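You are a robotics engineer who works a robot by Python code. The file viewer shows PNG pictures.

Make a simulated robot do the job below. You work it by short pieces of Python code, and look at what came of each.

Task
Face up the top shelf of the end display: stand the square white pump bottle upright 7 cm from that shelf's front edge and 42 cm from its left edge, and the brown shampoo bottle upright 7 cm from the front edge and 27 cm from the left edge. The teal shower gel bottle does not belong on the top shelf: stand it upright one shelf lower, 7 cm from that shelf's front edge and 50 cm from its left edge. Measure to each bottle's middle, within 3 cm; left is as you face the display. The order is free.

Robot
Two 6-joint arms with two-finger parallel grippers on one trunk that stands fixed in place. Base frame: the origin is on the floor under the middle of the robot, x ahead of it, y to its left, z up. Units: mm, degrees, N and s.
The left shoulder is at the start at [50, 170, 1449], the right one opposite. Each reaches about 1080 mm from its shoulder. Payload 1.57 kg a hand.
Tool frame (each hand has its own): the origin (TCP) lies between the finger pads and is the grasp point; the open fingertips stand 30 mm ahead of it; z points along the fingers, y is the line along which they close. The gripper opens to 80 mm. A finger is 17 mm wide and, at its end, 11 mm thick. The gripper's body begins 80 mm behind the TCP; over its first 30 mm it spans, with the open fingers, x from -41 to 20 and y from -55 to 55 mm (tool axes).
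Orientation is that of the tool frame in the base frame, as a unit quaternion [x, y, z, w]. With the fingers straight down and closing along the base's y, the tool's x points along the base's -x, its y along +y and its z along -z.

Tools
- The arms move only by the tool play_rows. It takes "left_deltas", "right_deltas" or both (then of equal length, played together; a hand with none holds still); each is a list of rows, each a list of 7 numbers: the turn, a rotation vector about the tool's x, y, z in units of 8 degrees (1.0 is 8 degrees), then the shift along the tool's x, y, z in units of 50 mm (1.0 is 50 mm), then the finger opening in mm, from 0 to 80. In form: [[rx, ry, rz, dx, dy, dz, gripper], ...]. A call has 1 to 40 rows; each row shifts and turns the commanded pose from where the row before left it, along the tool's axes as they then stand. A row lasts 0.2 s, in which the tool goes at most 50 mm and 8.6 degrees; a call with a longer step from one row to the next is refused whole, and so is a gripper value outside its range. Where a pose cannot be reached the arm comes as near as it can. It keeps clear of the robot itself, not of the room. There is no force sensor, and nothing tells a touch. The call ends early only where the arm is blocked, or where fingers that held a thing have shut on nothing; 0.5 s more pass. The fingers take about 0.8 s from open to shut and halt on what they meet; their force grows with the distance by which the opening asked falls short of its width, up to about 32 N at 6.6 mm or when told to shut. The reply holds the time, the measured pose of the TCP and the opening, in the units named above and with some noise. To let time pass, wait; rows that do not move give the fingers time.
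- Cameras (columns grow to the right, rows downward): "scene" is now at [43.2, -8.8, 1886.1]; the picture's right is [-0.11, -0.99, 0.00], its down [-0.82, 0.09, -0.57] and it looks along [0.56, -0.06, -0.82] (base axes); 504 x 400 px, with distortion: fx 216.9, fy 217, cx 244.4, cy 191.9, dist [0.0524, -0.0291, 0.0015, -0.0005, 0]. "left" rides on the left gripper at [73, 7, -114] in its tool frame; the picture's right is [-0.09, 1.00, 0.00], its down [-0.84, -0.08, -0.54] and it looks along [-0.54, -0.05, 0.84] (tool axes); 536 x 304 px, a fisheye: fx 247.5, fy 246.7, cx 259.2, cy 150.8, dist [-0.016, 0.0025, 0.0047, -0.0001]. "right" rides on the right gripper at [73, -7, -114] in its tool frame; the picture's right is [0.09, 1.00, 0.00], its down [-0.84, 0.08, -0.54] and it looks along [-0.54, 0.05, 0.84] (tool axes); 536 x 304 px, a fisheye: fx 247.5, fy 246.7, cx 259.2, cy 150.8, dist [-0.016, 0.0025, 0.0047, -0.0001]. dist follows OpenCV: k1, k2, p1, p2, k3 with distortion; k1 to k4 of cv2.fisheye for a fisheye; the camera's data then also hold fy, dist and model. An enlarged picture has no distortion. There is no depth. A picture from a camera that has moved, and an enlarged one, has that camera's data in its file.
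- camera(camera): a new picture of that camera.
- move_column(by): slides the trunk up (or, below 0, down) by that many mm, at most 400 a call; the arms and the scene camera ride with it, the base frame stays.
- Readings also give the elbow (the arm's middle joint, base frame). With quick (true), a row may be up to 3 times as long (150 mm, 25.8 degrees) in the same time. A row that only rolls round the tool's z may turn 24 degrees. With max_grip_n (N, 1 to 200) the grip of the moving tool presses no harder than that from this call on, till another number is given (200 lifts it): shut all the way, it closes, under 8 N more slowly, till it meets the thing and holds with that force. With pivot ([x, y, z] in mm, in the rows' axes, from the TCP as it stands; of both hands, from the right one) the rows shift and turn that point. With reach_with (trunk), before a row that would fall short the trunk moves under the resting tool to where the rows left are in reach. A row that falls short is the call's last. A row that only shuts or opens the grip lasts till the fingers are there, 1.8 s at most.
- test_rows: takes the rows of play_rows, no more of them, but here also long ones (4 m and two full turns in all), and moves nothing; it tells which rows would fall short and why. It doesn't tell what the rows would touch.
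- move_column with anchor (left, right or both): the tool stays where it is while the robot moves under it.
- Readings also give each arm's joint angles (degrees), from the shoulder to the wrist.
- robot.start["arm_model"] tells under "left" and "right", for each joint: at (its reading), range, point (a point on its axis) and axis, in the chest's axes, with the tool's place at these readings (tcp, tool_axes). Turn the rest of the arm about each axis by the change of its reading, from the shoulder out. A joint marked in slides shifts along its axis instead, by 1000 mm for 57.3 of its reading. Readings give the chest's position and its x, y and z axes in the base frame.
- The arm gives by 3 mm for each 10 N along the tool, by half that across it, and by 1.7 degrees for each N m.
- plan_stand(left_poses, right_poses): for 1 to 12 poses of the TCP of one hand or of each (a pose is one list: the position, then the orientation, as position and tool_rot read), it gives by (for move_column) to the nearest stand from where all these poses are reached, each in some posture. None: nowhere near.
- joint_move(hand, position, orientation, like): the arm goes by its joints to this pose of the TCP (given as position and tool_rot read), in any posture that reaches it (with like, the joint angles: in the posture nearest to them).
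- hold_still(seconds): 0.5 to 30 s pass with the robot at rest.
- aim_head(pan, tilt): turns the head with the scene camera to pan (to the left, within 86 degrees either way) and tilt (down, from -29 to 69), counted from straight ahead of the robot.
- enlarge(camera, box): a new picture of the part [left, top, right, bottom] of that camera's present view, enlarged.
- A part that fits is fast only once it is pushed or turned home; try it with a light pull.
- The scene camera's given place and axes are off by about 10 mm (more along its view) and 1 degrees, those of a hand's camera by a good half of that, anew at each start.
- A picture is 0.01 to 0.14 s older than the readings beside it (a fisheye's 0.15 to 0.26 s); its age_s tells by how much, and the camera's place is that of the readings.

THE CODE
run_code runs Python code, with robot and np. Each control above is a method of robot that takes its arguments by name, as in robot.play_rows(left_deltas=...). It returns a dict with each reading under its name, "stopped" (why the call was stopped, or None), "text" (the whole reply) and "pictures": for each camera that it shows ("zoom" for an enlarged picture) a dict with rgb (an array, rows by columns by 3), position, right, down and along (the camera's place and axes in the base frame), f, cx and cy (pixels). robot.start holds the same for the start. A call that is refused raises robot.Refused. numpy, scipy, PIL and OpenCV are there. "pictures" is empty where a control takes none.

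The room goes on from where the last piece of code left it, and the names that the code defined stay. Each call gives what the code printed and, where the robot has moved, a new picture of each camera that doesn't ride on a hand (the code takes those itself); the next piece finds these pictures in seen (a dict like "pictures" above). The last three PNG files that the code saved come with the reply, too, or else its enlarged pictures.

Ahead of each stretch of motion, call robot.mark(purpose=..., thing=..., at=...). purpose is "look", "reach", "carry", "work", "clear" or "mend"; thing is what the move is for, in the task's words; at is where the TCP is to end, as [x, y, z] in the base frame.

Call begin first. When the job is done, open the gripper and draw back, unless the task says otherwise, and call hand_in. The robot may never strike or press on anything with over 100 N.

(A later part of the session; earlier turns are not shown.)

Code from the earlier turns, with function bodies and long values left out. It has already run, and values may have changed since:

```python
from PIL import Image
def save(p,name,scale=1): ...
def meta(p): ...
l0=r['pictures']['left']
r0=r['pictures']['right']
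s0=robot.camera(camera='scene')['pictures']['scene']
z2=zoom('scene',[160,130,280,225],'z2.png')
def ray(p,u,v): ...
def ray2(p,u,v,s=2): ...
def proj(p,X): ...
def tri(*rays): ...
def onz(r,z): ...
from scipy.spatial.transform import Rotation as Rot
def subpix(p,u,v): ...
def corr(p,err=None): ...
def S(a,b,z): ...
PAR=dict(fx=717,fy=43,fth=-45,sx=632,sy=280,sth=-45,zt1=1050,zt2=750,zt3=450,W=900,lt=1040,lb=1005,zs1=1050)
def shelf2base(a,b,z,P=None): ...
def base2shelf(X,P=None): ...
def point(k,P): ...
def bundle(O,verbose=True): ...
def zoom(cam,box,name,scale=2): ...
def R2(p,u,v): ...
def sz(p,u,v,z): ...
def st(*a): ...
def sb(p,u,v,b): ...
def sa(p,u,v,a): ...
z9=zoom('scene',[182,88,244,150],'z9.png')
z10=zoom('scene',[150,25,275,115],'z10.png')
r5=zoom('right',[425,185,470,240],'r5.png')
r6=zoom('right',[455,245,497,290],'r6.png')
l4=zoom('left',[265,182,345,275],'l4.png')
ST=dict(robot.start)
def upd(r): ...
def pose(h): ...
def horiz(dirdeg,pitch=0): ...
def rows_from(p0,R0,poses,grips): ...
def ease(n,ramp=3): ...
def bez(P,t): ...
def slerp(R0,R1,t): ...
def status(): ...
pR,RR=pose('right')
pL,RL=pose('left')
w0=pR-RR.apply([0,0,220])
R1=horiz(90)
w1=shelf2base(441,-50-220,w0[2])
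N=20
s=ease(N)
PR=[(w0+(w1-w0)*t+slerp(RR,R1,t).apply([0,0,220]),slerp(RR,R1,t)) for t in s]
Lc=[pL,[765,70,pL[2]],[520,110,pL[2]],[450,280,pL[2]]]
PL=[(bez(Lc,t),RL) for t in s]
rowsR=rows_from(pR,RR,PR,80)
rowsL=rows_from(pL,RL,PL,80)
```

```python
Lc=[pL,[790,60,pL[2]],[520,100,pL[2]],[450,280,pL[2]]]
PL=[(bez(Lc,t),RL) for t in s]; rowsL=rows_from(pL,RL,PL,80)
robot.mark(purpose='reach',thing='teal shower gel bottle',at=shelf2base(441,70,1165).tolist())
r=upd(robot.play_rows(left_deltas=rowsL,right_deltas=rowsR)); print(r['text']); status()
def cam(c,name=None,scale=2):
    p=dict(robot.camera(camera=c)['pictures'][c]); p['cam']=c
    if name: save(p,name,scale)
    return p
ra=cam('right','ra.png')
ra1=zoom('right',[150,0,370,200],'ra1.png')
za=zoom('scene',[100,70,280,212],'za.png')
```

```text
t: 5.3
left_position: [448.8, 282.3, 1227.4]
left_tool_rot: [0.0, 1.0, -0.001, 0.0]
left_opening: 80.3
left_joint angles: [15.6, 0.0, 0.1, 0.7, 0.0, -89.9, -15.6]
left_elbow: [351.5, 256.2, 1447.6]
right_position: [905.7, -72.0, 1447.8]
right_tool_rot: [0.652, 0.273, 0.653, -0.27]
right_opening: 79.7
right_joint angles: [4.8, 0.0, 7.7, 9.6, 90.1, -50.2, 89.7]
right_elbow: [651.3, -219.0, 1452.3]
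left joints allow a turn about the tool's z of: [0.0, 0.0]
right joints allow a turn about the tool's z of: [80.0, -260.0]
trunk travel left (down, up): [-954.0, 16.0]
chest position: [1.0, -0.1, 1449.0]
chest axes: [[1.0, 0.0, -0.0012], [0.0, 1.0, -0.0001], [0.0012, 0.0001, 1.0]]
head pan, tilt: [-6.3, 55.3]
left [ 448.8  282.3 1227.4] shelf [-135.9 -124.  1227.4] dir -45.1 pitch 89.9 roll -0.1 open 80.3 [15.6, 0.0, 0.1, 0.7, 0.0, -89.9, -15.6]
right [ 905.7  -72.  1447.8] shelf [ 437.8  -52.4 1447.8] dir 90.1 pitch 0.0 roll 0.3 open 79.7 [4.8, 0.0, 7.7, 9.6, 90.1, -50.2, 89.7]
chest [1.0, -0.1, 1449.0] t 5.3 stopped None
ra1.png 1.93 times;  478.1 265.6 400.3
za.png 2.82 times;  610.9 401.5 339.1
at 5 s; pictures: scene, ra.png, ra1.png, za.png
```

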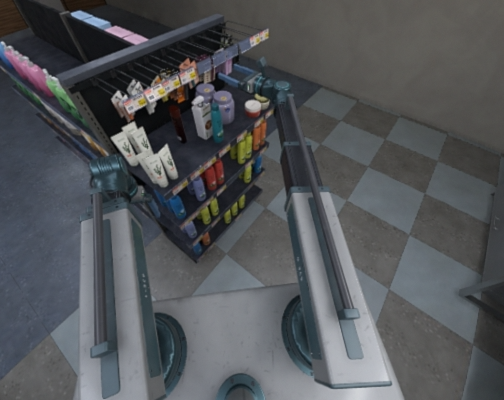

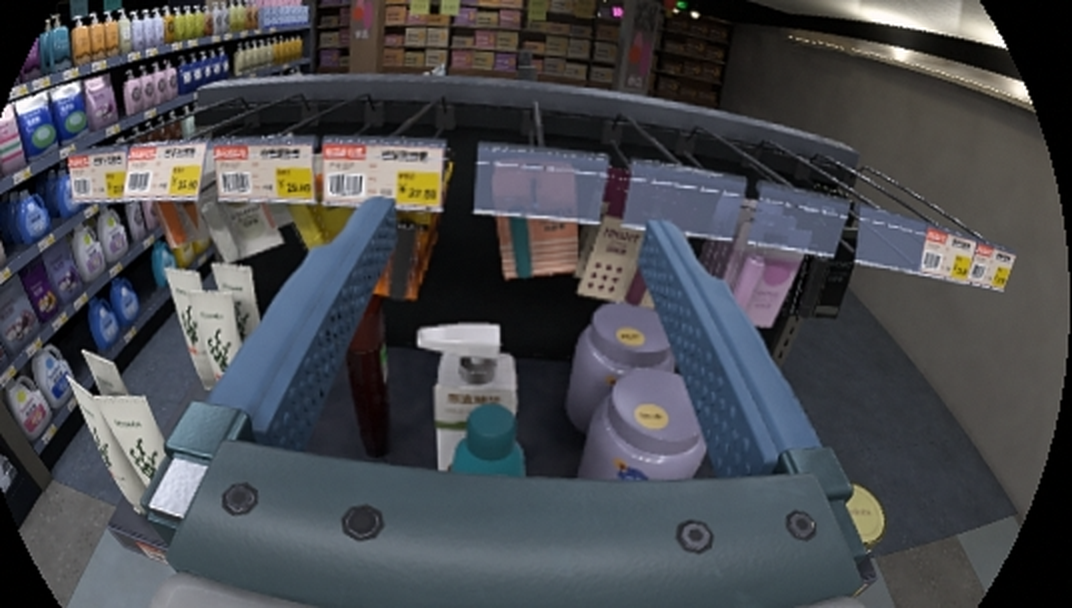

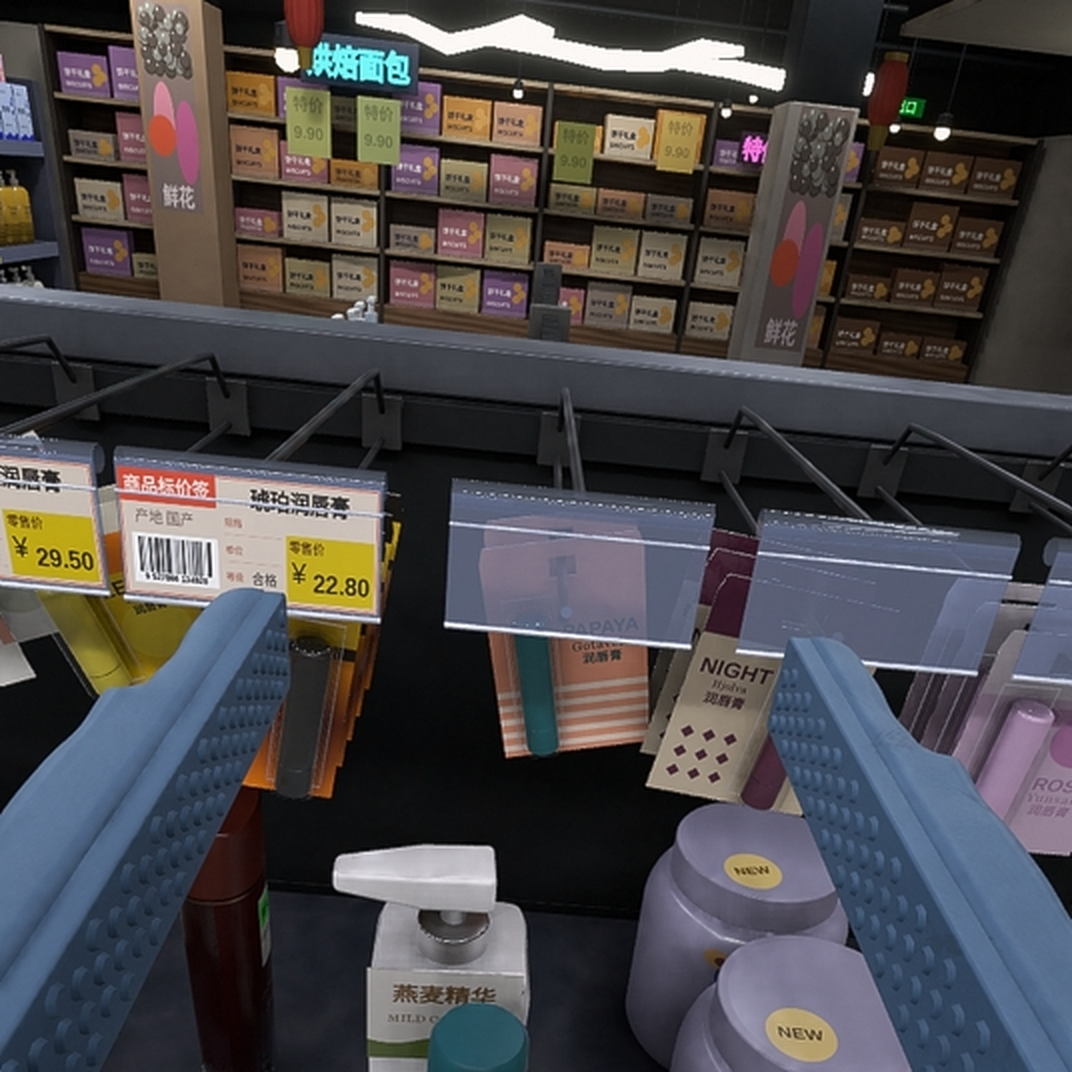

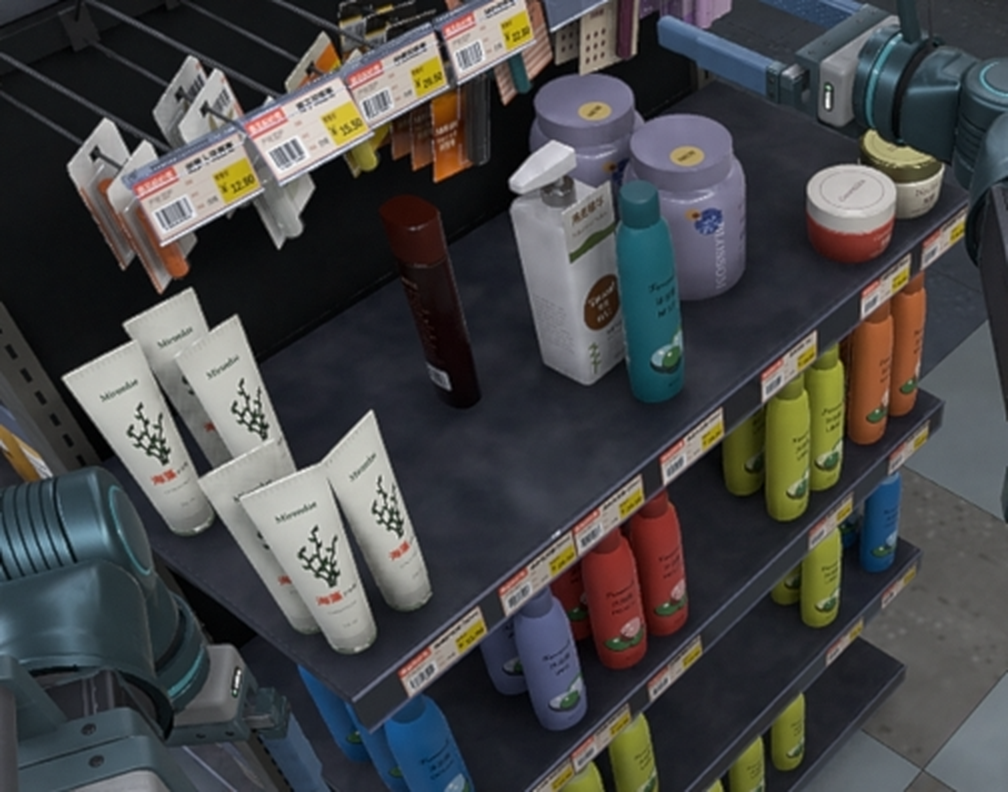

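```python
ra2=zoom('right',[165,130,275,240],'ra2.png')
zb=zoom('scene',[160,80,235,155],'zb.png')
print('teal top',st((ra1,482,1027),(z9,527,210)))
print('white card',st((ra1,367,967),(z9,354,262)),st((ra1,526,979),(z9,463,187)))
print('amber',st((ra1,331,797),(r6,543,373)), st((za,436,181),(r6,822,385)))
print('peach',st((ra1,505,757),(z10,328,543)))
print('hook label',st((ra1,380,619),(z10,370,453)))
print('corner',sz(za,355,699,1052))
robot.mark(purpose='reach',thing='teal shower gel bottle',at=shelf2base(441,70,1165).tolist())
r=upd(robot.move_column(by=1165-ST['right_position'][2])); status()
rb=cam('right','rb.png')
```

```text
ra2.png 4.42 times;  1094.0 462.1 97.4
zb.png 5.33 times;  1156.8 499.8 590.8
teal top (array([ 436.5,   66.3, 1267.5]), [1.3, 1.3])
white card (array([ 389.7,  112. , 1249.6]), [0.3, 0.3]) (array([ 452.9,  116. , 1247.1]), [0.4, 0.4])
amber (array([ 362.9,  173.7, 1288.3]), [1.9, 1.9]) (array([ 307.1,  162.3, 1298.7]), [0.6, 0.6])
peach (array([ 437.5,  222.2, 1285.8]), [0.8, 0.8])
hook label (array([ 392.5,  115.4, 1393.8]), [1.2, 1.2])
corner [   2.9    3.  1052. ]
left [450.2 280.9 945.4] shelf [-134.  -124.   945.4] dir -45.1 pitch 89.9 roll -0.1 open 80.3 [15.6, 0.0, 0.1, 0.7, 0.0, -89.9, -15.5]
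right [ 906.2  -72.  1165.7] shelf [ 438.1  -52.  1165.7] dir 90.4 pitch 0.0 roll 0.3 open 79.7 [4.9, 0.0, 7.7, 9.6, 90.0, -50.2, 89.7]
chest [1.5, -0.5, 1166.5] t 8.9 stopped None
at 9 s; pictures: scene, ra2.png, zb.png, rb.png
```

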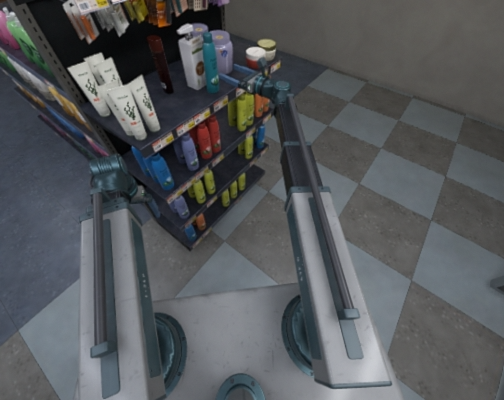

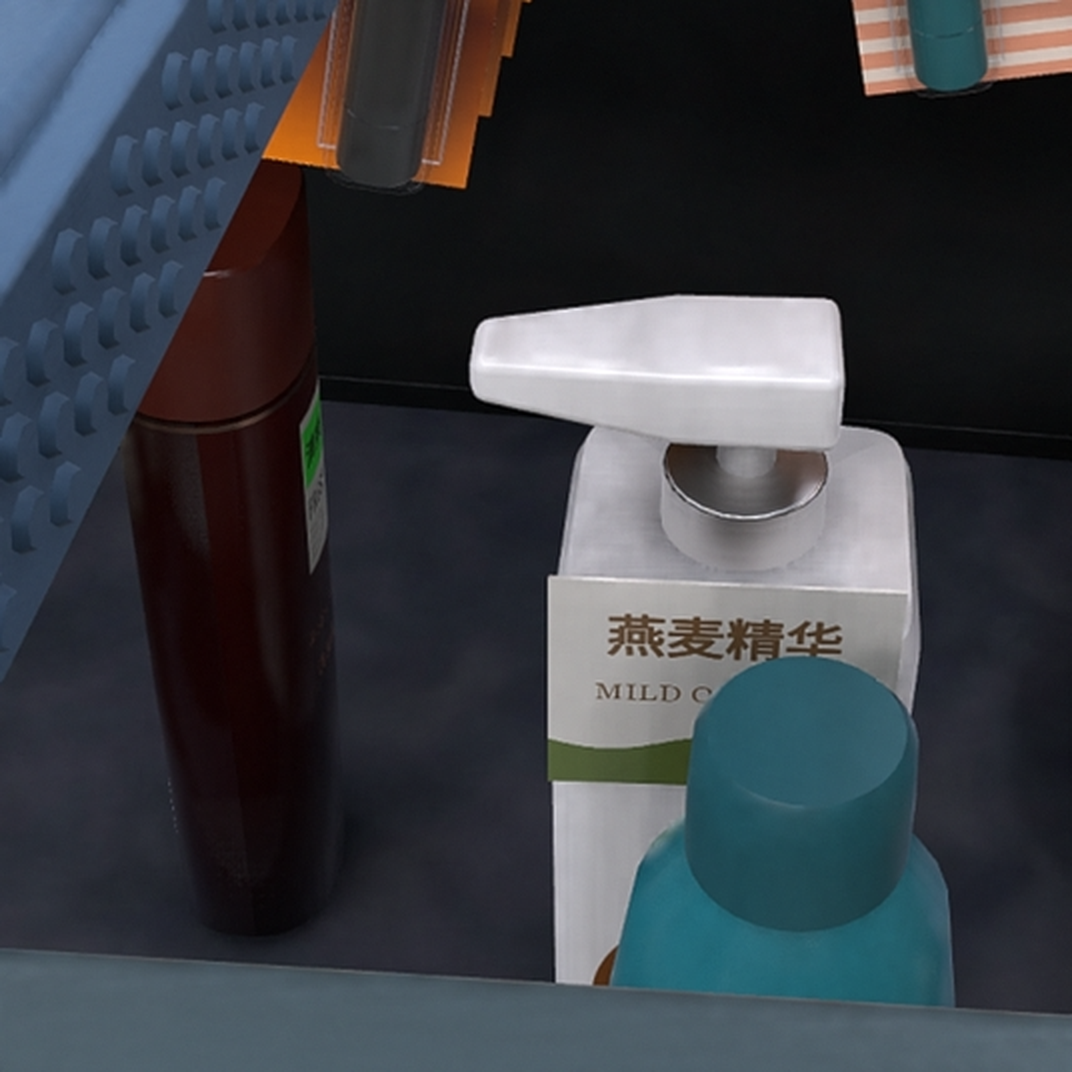

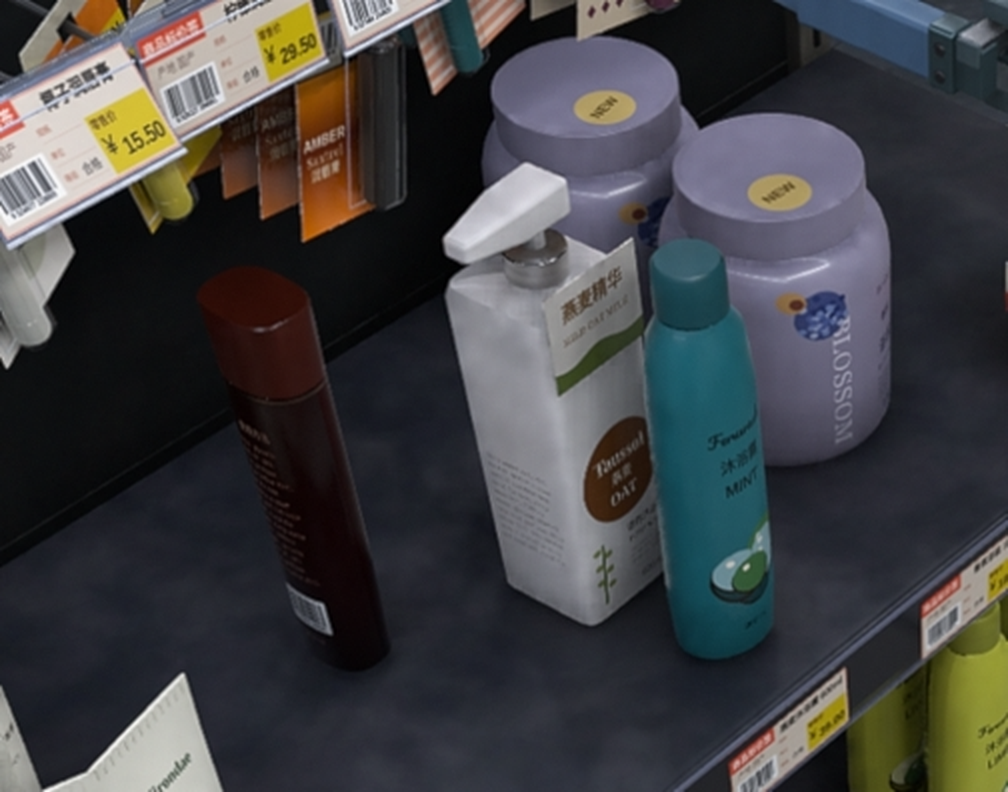

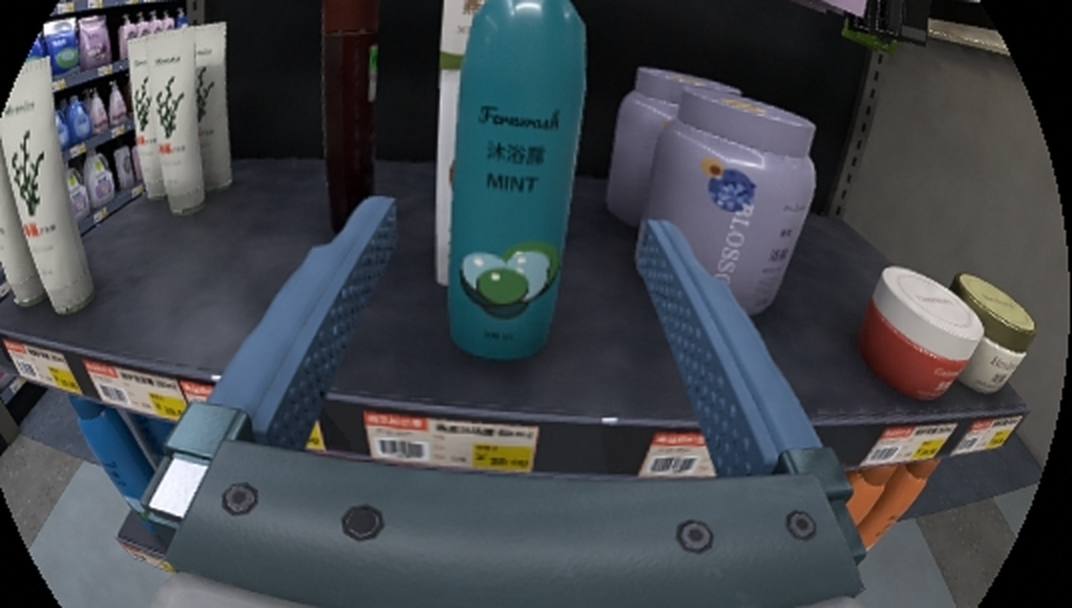

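```python
rb1=zoom('right',[150,20,370,245],'rb1.png')
zc=zoom('scene',[140,15,290,133],'zc.png')
print('teal edges',sb(rb,456,100,66),sb(rb,584,110,66),sb(rb,451,200,66),sb(rb,573,210,66),sb(rb,449,300,66),sb(rb,557,300,66))
print('base front',sz(rb,497,360,1050))
print('label',sb(rb,363,412,0),sb(rb,539,425,0),sb(rb,653,434,0),'corner',sb(rb,1029,410,0))
p,R=pose('right')
for y in (-40,40):
    print((proj(corr(rb1),[p+R.apply([x,y,30]) for x in (8.5,-8.5)])+.5)*2-.5)
```

```text
rb1.png 2.01 times;  497.4 265.4 319.0
zc.png 3.40 times;  736.5 349.9 591.3
teal edges [ 404.8   66.  1191.9] [ 465.6   66.  1193. ] [ 404.9   66.  1139.7] [ 467.5   66.  1140.4] [ 405.7   66.  1078.8] [ 466.7   66.  1085.1]
base front [ 435.9   51.1 1050. ]
label [ 369.5    0.  1049.1] [ 459.1    0.  1052.1] [ 519.7    0.  1049.2] corner [ 903.2    0.  1057.1]
[[277.5 420.8]
 [282.2 519.7]]
[[785.8 466.1]
 [762.5 560.4]]
at 9 s; pictures: rb1.png, zc.png
```

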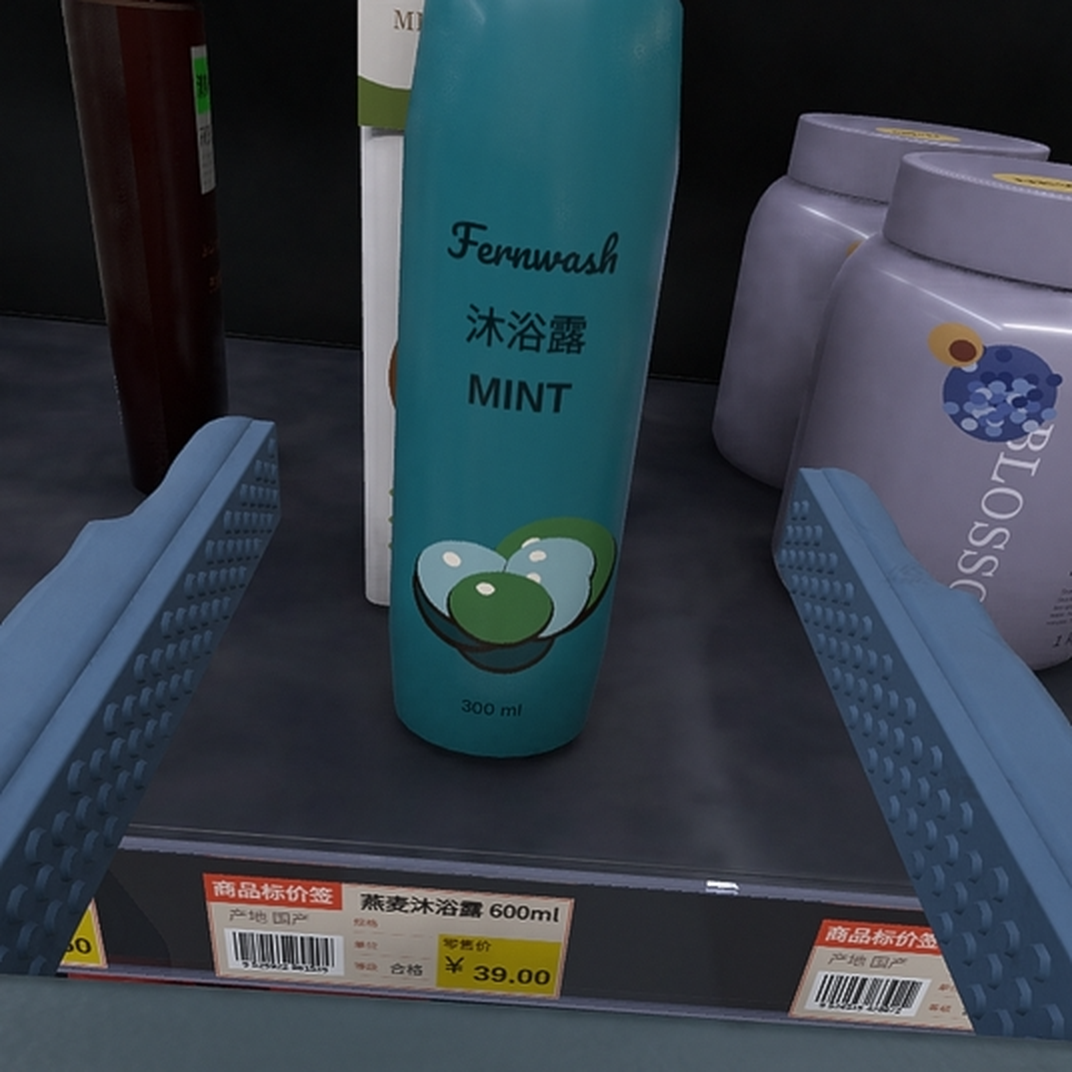

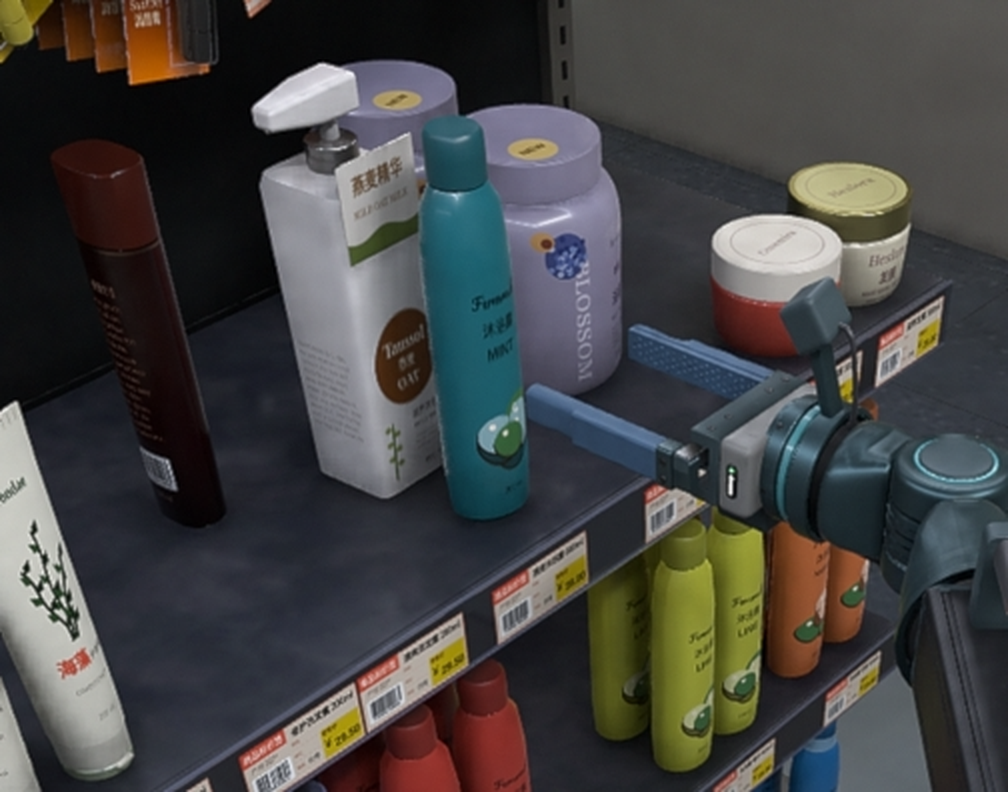

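```python
def path(ctrl,d1=None,n=6,grip=80,ramp=3,test=False,**kw):
    """right hand, level, along a Bezier curve in shelf (a,b) from where it stands"""
    p,R=pose('right'); z=R.apply([0,0,1]); d0=np.degrees(np.arctan2(z[1],z[0]))-PAR['sth']
    dd=0 if d1 is None else d1-d0
    C=[p]+[shelf2base(a,b,p[2]) for a,b in ctrl]
    tt=np.linspace(0,1,400); pts=np.array([bez(C,t) for t in tt]); L=np.r_[0,np.cumsum(np.linalg.norm(np.diff(pts,axis=0),axis=1))]
    poses=[(bez(C,np.interp(s*L[-1],L,tt)),Rot.from_euler('z',dd*s,degrees=True)*R) for s in ease(n,ramp)]
    rows=rows_from(p,R,poses,grip)
    if test:
        for q,_ in poses: print(base2shelf(q))
        print(robot.test_rows(right_deltas=rows)['text']); return
    t=robot.test_rows(right_deltas=rows)['text']
    assert 'every row is in reach' in t,t
    r=upd(robot.play_rows(right_deltas=rows,**kw)); status(); return r
def grip(g,**kw):
    r=upd(robot.play_rows(right_deltas=[[0,0,0,0,0,0,g]],**kw)); status(); return r
print(st((zc,452,129),(ra2,805,730)))
robot.mark(purpose='reach',thing='teal shower gel bottle',at=shelf2base(436,67,1165).tolist())
path([(435.5,0),(435.5,68)],90,n=6)
grip(0,max_grip_n=25)
rc=cam('right','rc.png')
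zd=zoom('scene',[140,15,290,133],'zd.png')
```

```text
(array([ 435.7,   64.6, 1266.9]), [0.2, 0.2])
left [449.1 280.7 945.8] shelf [-134.6 -124.9  945.8] dir -45.1 pitch 89.9 roll -0.1 open 80.3 [15.6, 0.0, 0.1, 0.7, 0.0, -89.9, -15.5]
right [ 989.7   13.  1165.8] shelf [ 437.3   67.1 1165.8] dir 89.7 pitch -0.0 roll 0.1 open 79.7 [-2.0, 0.0, 10.0, 11.9, 90.3, -42.9, 89.6]
chest [1.7, -0.4, 1166.0] t 10.7 stopped None
left [449.2 280.8 945.7] shelf [-134.6 -124.8  945.7] dir -45.1 pitch 89.9 roll -0.1 open 80.3 [15.6, 0.0, 0.1, 0.7, 0.0, -89.9, -15.6]
right [ 989.6   12.4 1165.5] shelf [ 437.6   66.6 1165.5] dir 89.8 pitch -0.4 roll -0.0 open 54.6 [-2.0, 0.0, 10.0, 11.9, 90.5, -43.0, 89.6]
chest [1.8, -0.2, 1166.0] t 12.6 stopped None
zd.png 3.40 times;  736.5 349.9 591.3
at 13 s; pictures: scene, rc.png, zd.png
```

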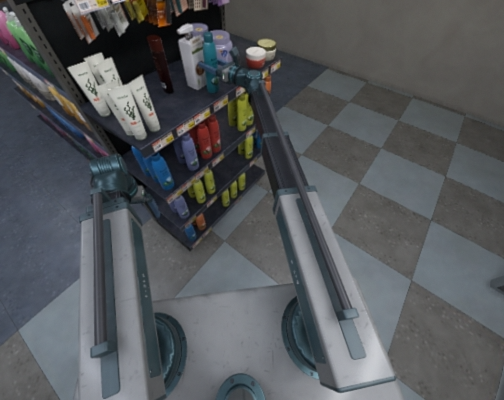

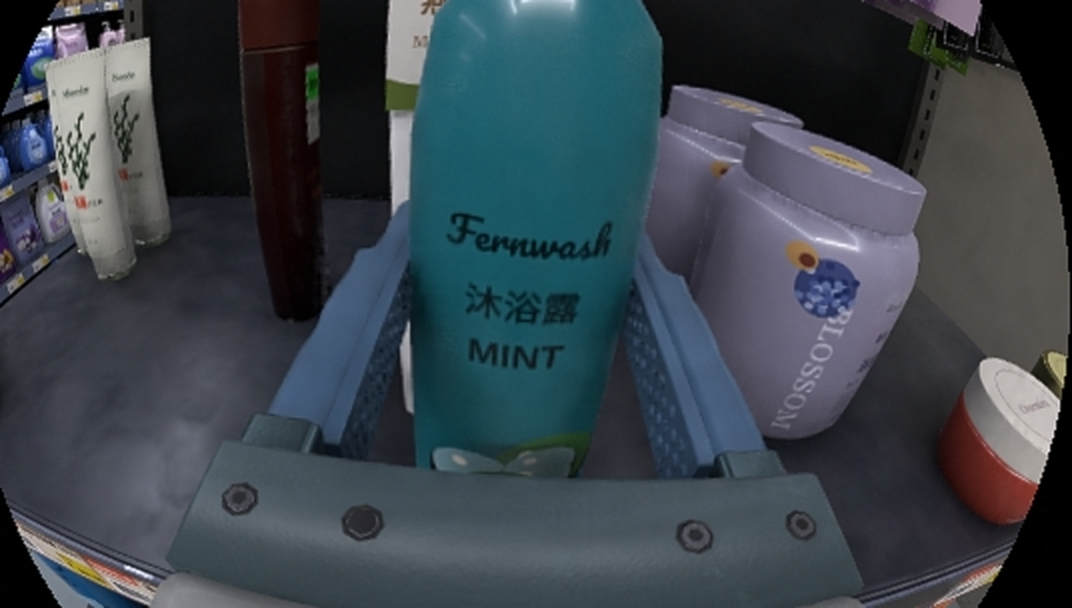

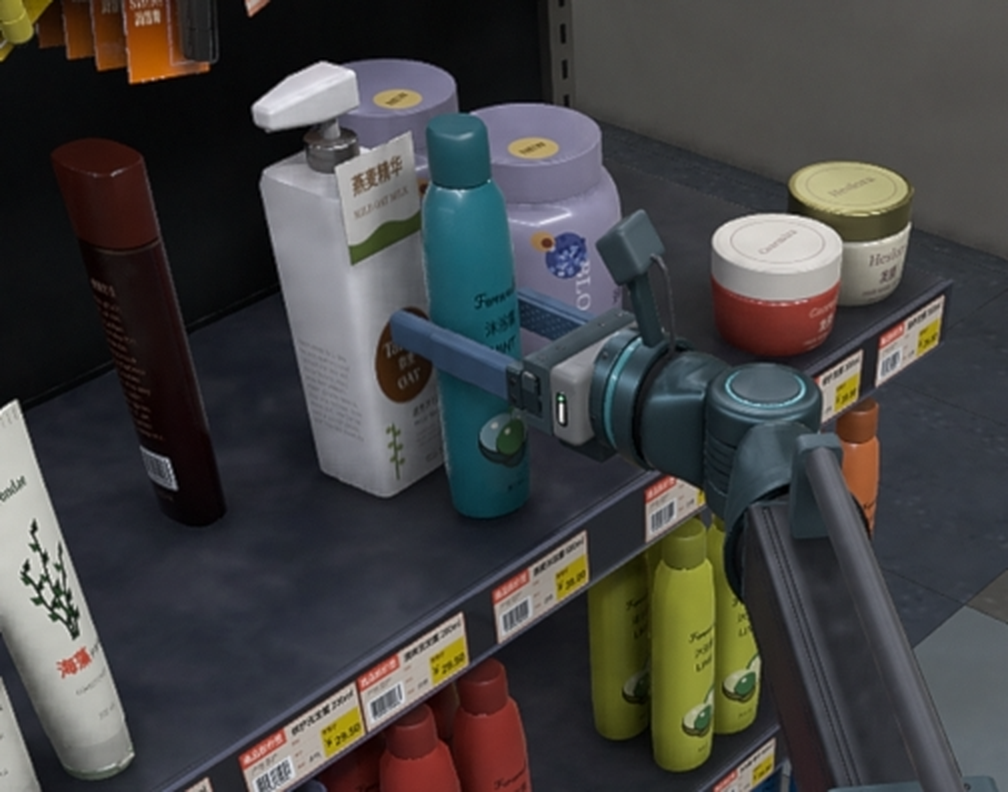

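```python
robot.mark(purpose='carry',thing='teal shower gel bottle',at=shelf2base(500,73,860).tolist())
upd(robot.move_column(by=18)); status()
path([(445,-20),(500,-70)],None,n=9,grip=0)
rd=cam('right','rd.png')
ze=zoom('scene',[160,40,300,150],'ze.png')
zf=zoom('scene',[150,110,280,212],'zf.png')
```

```text
left [450.8 281.9 962.2] shelf [-134.2 -122.9  962.2] dir -45.1 pitch 89.9 roll -0.1 open 80.3 [15.6, 0.0, 0.1, 0.7, 0.0, -89.9, -15.6]
right [ 990.2   12.  1183.7] shelf [ 438.3   66.8 1183.7] dir 89.8 pitch -0.4 roll 0.0 open 54.6 [-1.9, 0.0, 10.0, 11.9, 90.7, -43.0, 89.4]
chest [2.4, 1.1, 1183.2] t 13.5 stopped None
left [450.6 281.7 962.3] shelf [-134.2 -123.1  962.3] dir 44.9 pitch 90.0 roll 0.0 open 80.3 [15.6, 0.0, 0.1, 0.7, 0.0, -89.9, -15.6]
right [ 935.8 -130.2 1183.8] shelf [ 500.2  -72.4 1183.8] dir 90.0 pitch -0.4 roll -0.0 open 54.6 [9.0, 0.0, 8.8, 10.6, 90.6, -53.9, 89.6]
chest [2.2, 0.7, 1183.2] t 15.7 stopped None
ze.png 3.63 times;  786.6 303.2 544.1
zf.png 3.90 times;  845.8 364.8 317.1
at 16 s; pictures: scene, rd.png, ze.png, zf.png
```

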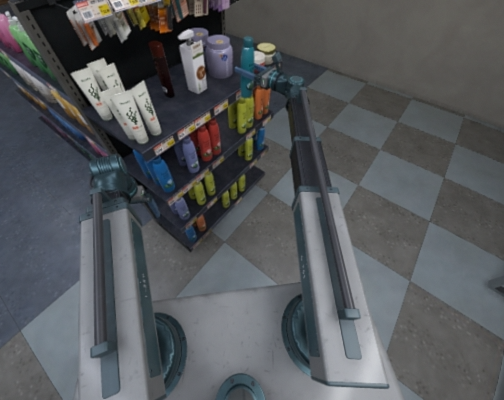

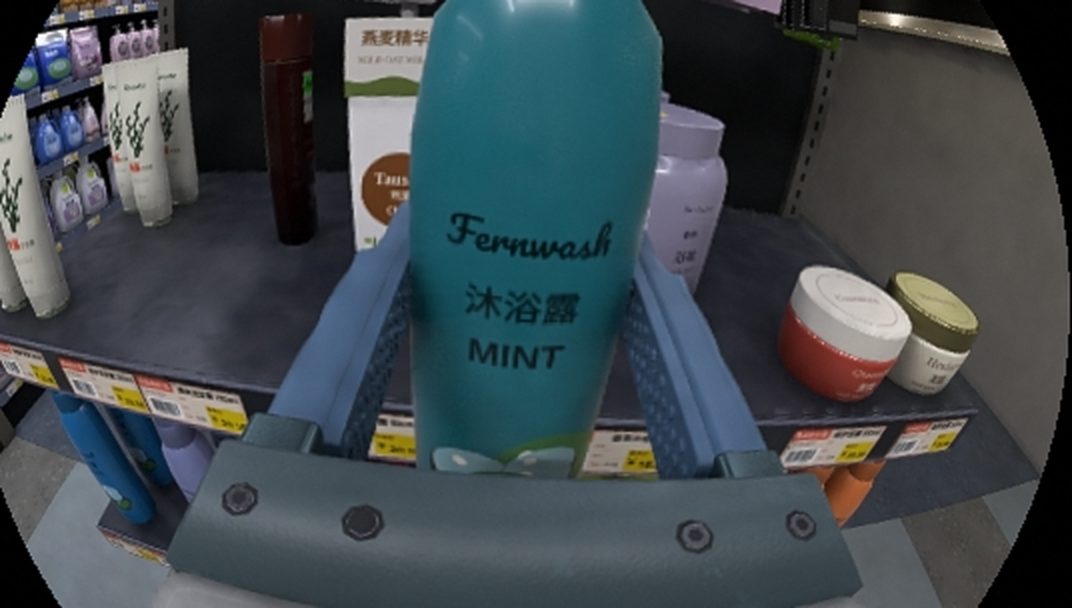

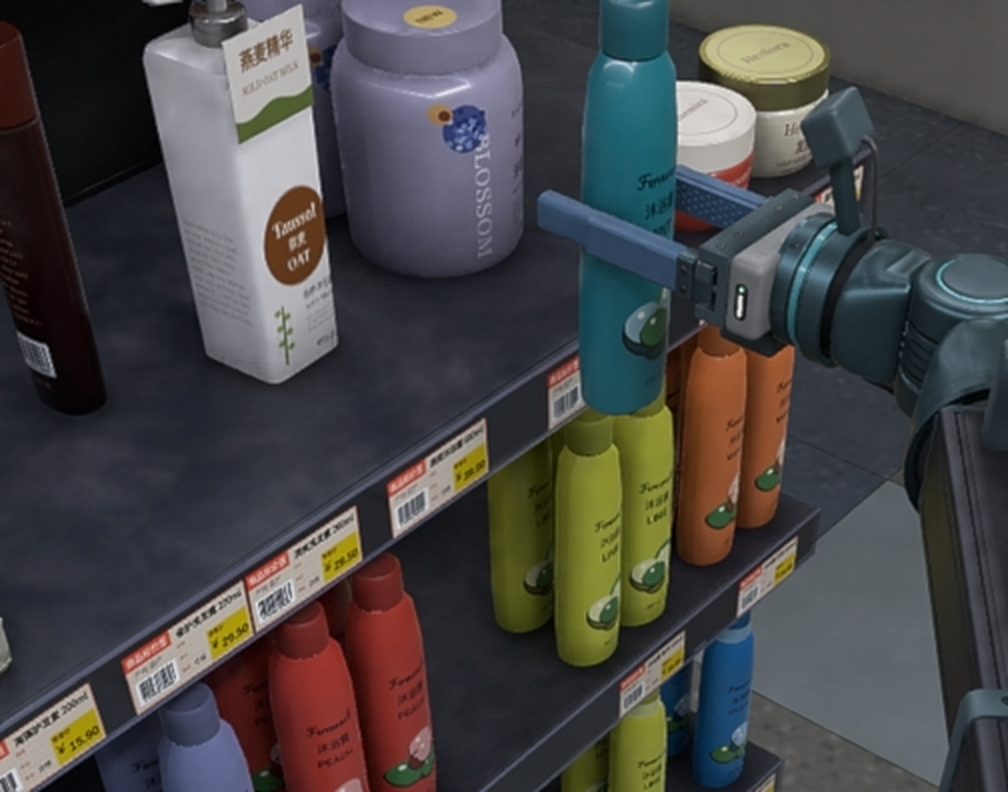

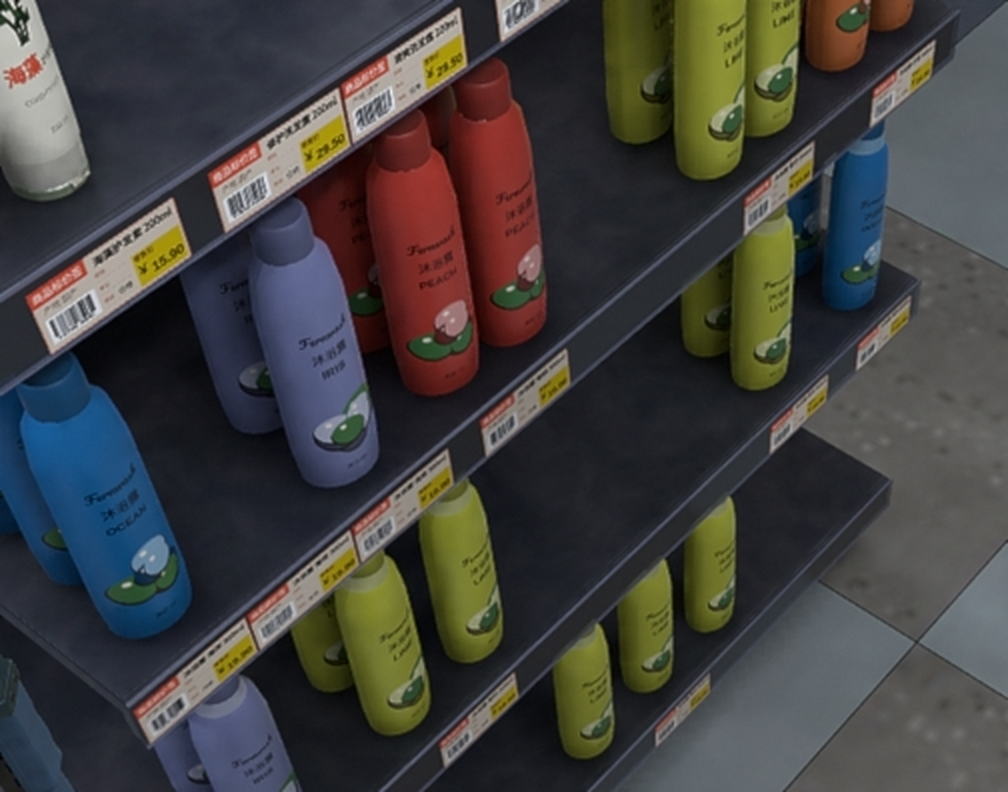

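```python
rd1=zoom('right',[380,150,500,250],'rd1.png')
print('corner2',sb(zf,123,707,0),sb(zf,958,12,0),'corner1',sb(zc,951,280,0), sb(rd,976,410,0))
print('labels1',sb(zf,27,295,0),sb(zf,208,172,0),sb(zf,461,8,0),'labels2',sb(zf,134,707,0),sb(zf,480,420,0),sb(zf,567,349,0),sb(zf,743,197,0))
robot.mark(purpose='carry',thing='teal shower gel bottle',at=shelf2base(500,73,860).tolist())
upd(robot.move_column(by=-305)); status()
re=cam('right','re.png')
re1=zoom('right',[380,150,500,250],'re1.png')
zg=zoom('scene',[160,30,300,140],'zg.png')
save(re,'re.png',2)
Image.fromarray(np.hstack([rd1['rgb'],re1['rgb']])).resize((1608,804),Image.LANCZOS).save('cmp.png')
```

```text
rd1.png 1.93 times;  477.9 -255.1 105.5
corner2 [ -2.6   0.  749. ] [900.8   0.  747.5] corner1 [ 901.8    0.  1056.3] [ 904.9    0.  1058.8]
labels1 [  45.3    0.  1047.9] [ 157.6    0.  1049. ] [ 340.2    0.  1046.3] labels2 [  3.4   0.  741.8] [308.6   0.  739.4] [399.1   0.  737.6] [604.1   0.  742. ]
left [449.1 282.1 659. ] shelf [-135.6 -123.9  659. ] dir 44.9 pitch 90.0 roll 0.0 open 80.3 [15.7, 0.0, 0.1, 0.7, 0.0, -89.9, -15.7]
right [ 934.8 -129.3  879.2] shelf [498.8 -72.4 879.2] dir 89.7 pitch -0.3 roll 0.0 open 54.6 [8.9, 0.0, 8.8, 10.6, 90.4, -53.9, 89.7]
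chest [2.9, 2.0, 878.9] t 19.7 stopped None
re1.png 1.93 times;  477.9 -255.1 105.5
zg.png 3.63 times;  786.6 303.2 579.6
at 20 s; pictures: scene, zg.png, re.png, cmp.png
```

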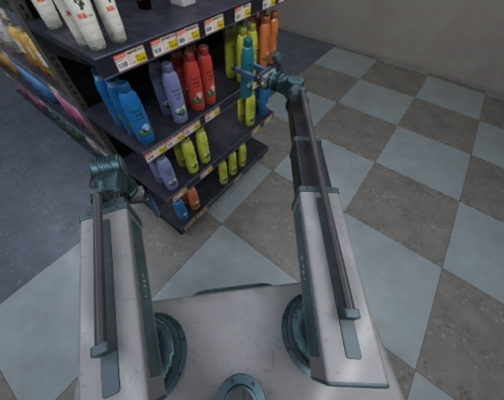

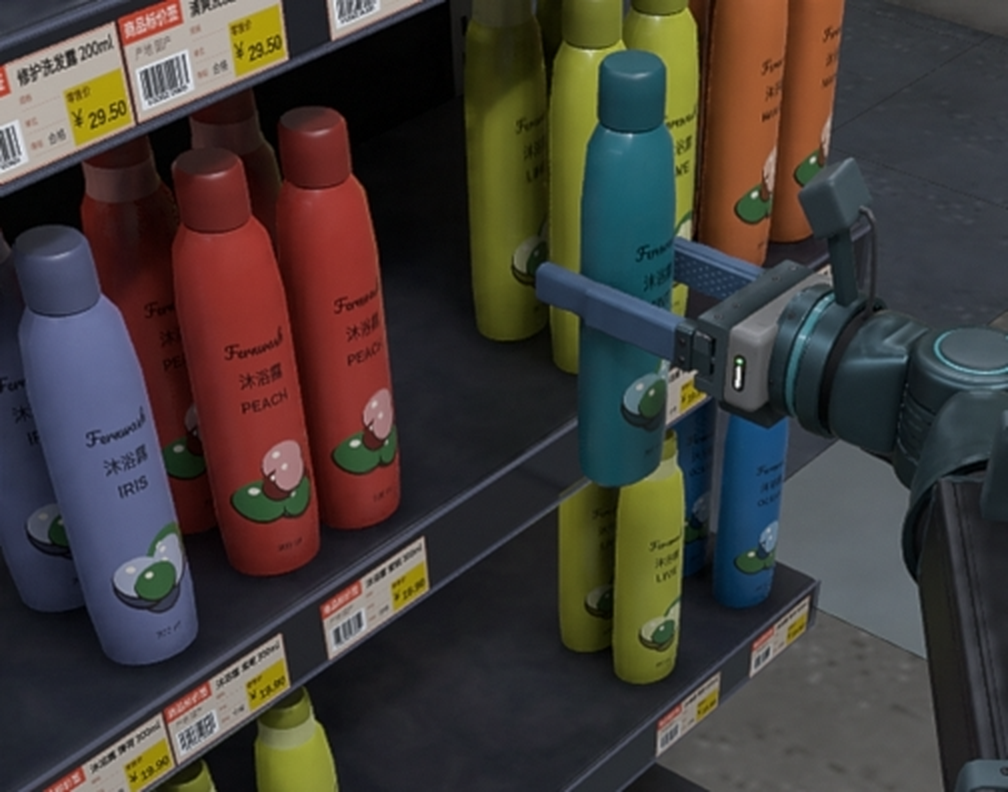

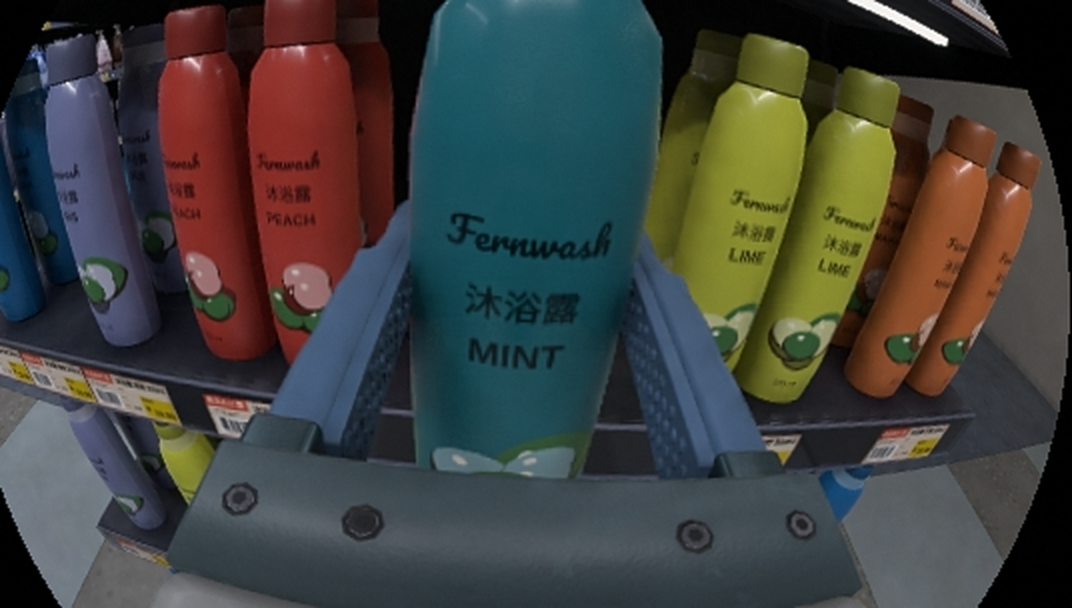

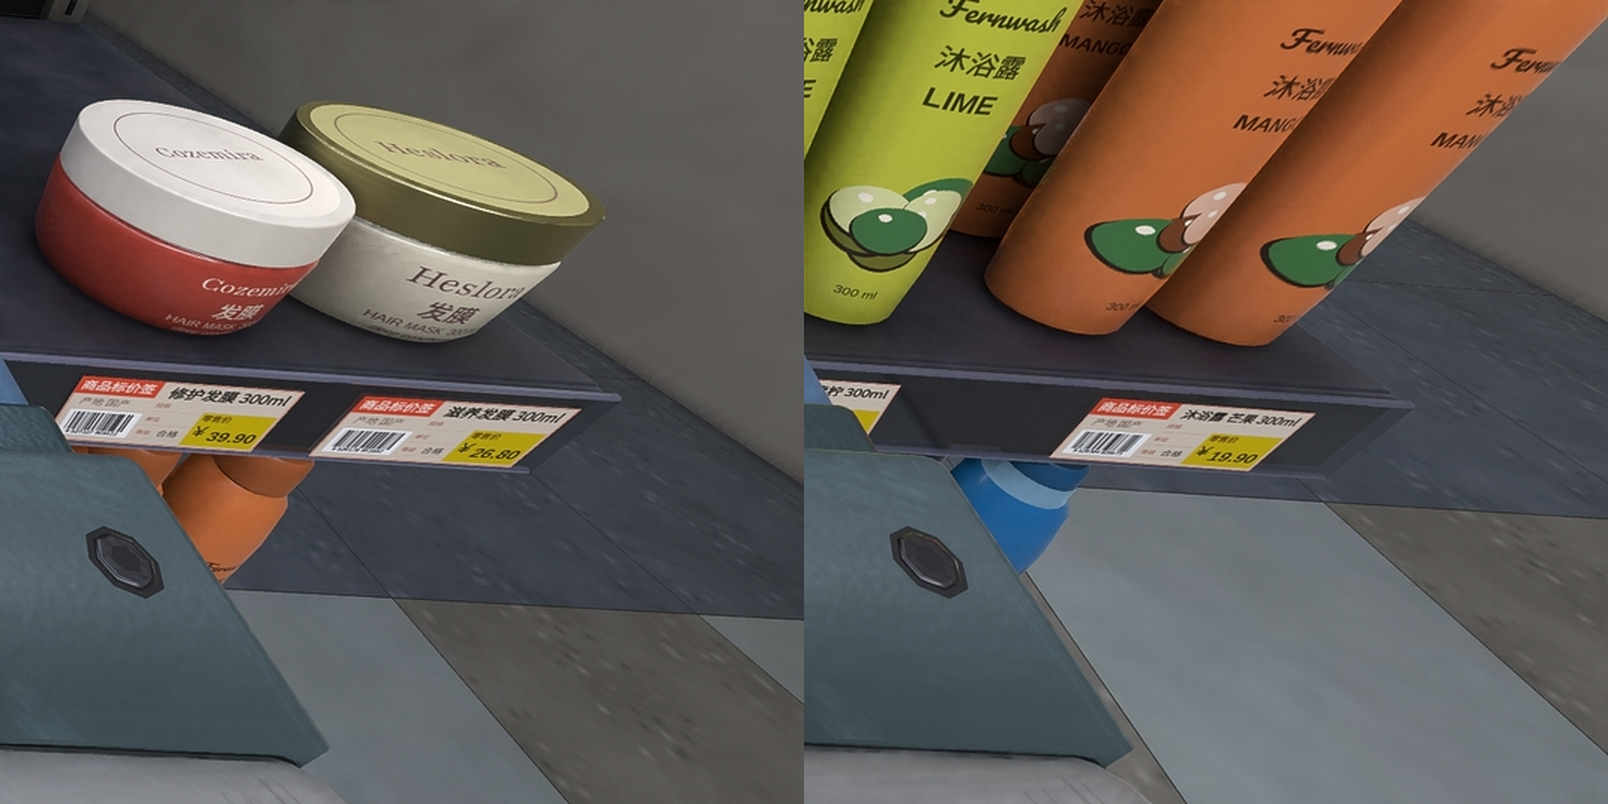

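```python
k=2/1.5
print(sb(rd1,620*k,395*k,0),sb(re1,609*k,402*k,0)); print(sb(rd1,100*k,361*k,0),sb(re1,100*k,368*k,0))
print('lamp end',[sa(re,947,43,a) for a in (860,880,900)],'lip bottom',sa(re,1005,53,900))
print('lip bottom scene',sb(zg,290,66,0))
re2=zoom('right',[330,0,536,170],'re2.png')
```

```text
[ 910.    -0.  1058.3] [905.7   0.  747.2]
[ 696.7    0.  1057.4] [695.7   0.  746.8]
lamp end [array([ 860. ,  160.9, 1026.5]), array([ 880. ,  179.9, 1030.9]), array([ 900. ,  199. , 1035.4])] lip bottom [ 900.   121.3 1039.1]
lip bottom scene [ 339.8    0.  1006.3]
re2.png 0.51 times;  125.0 267.8 267.8
at 20 s; pictures: re2.png
```

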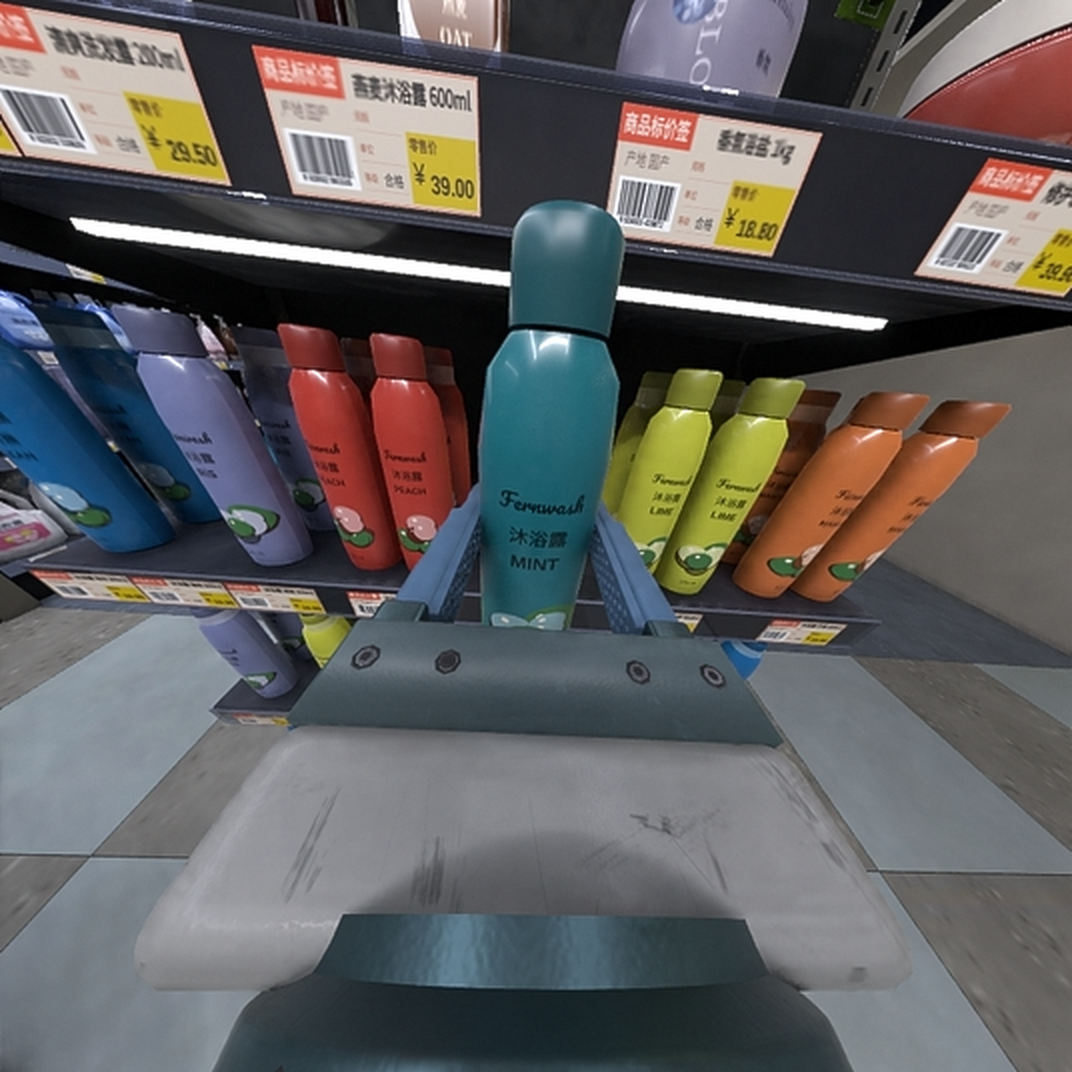

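```python
robot.mark(purpose='carry',thing='teal shower gel bottle',at=shelf2base(500,73,857).tolist())
path([(501,73)],90,n=9,grip=0)
upd(robot.move_column(by=857-ST['right_position'][2])); status()
rf=cam('right','rf.png')
zh=zoom('scene',[180,35,280,135],'zh.png')
```

```text
left [449.2 282.2 658.8] shelf [-135.6 -123.8  658.8] dir -45.1 pitch 89.9 roll -0.1 open 80.3 [15.7, 0.0, 0.1, 0.7, 0.0, -89.9, -15.7]
right [1040.6  -27.2  879.1] shelf [501.7  74.6 879.1] dir 90.0 pitch -0.5 roll 0.0 open 54.6 [0.9, 0.0, 11.6, 13.3, 90.8, -45.9, 89.4]
chest [3.1, 2.2, 878.9] t 21.8 stopped None
left [449.6 281.9 636.2] shelf [-135.1 -123.7  636.2] dir -45.1 pitch 89.9 roll -0.1 open 80.3 [15.6, 0.0, 0.1, 0.7, 0.0, -89.9, -15.6]
right [1041.8  -28.1  855.6] shelf [503.2  74.8 855.6] dir 90.0 pitch -0.4 roll -0.0 open 54.6 [0.9, 0.0, 11.6, 13.3, 90.7, -45.9, 89.4]
chest [0.6, 0.7, 857.8] t 22.7 stopped None
zh.png 4.04 times;  877.2 309.4 624.1
at 23 s; pictures: scene, rf.png, zh.png
```

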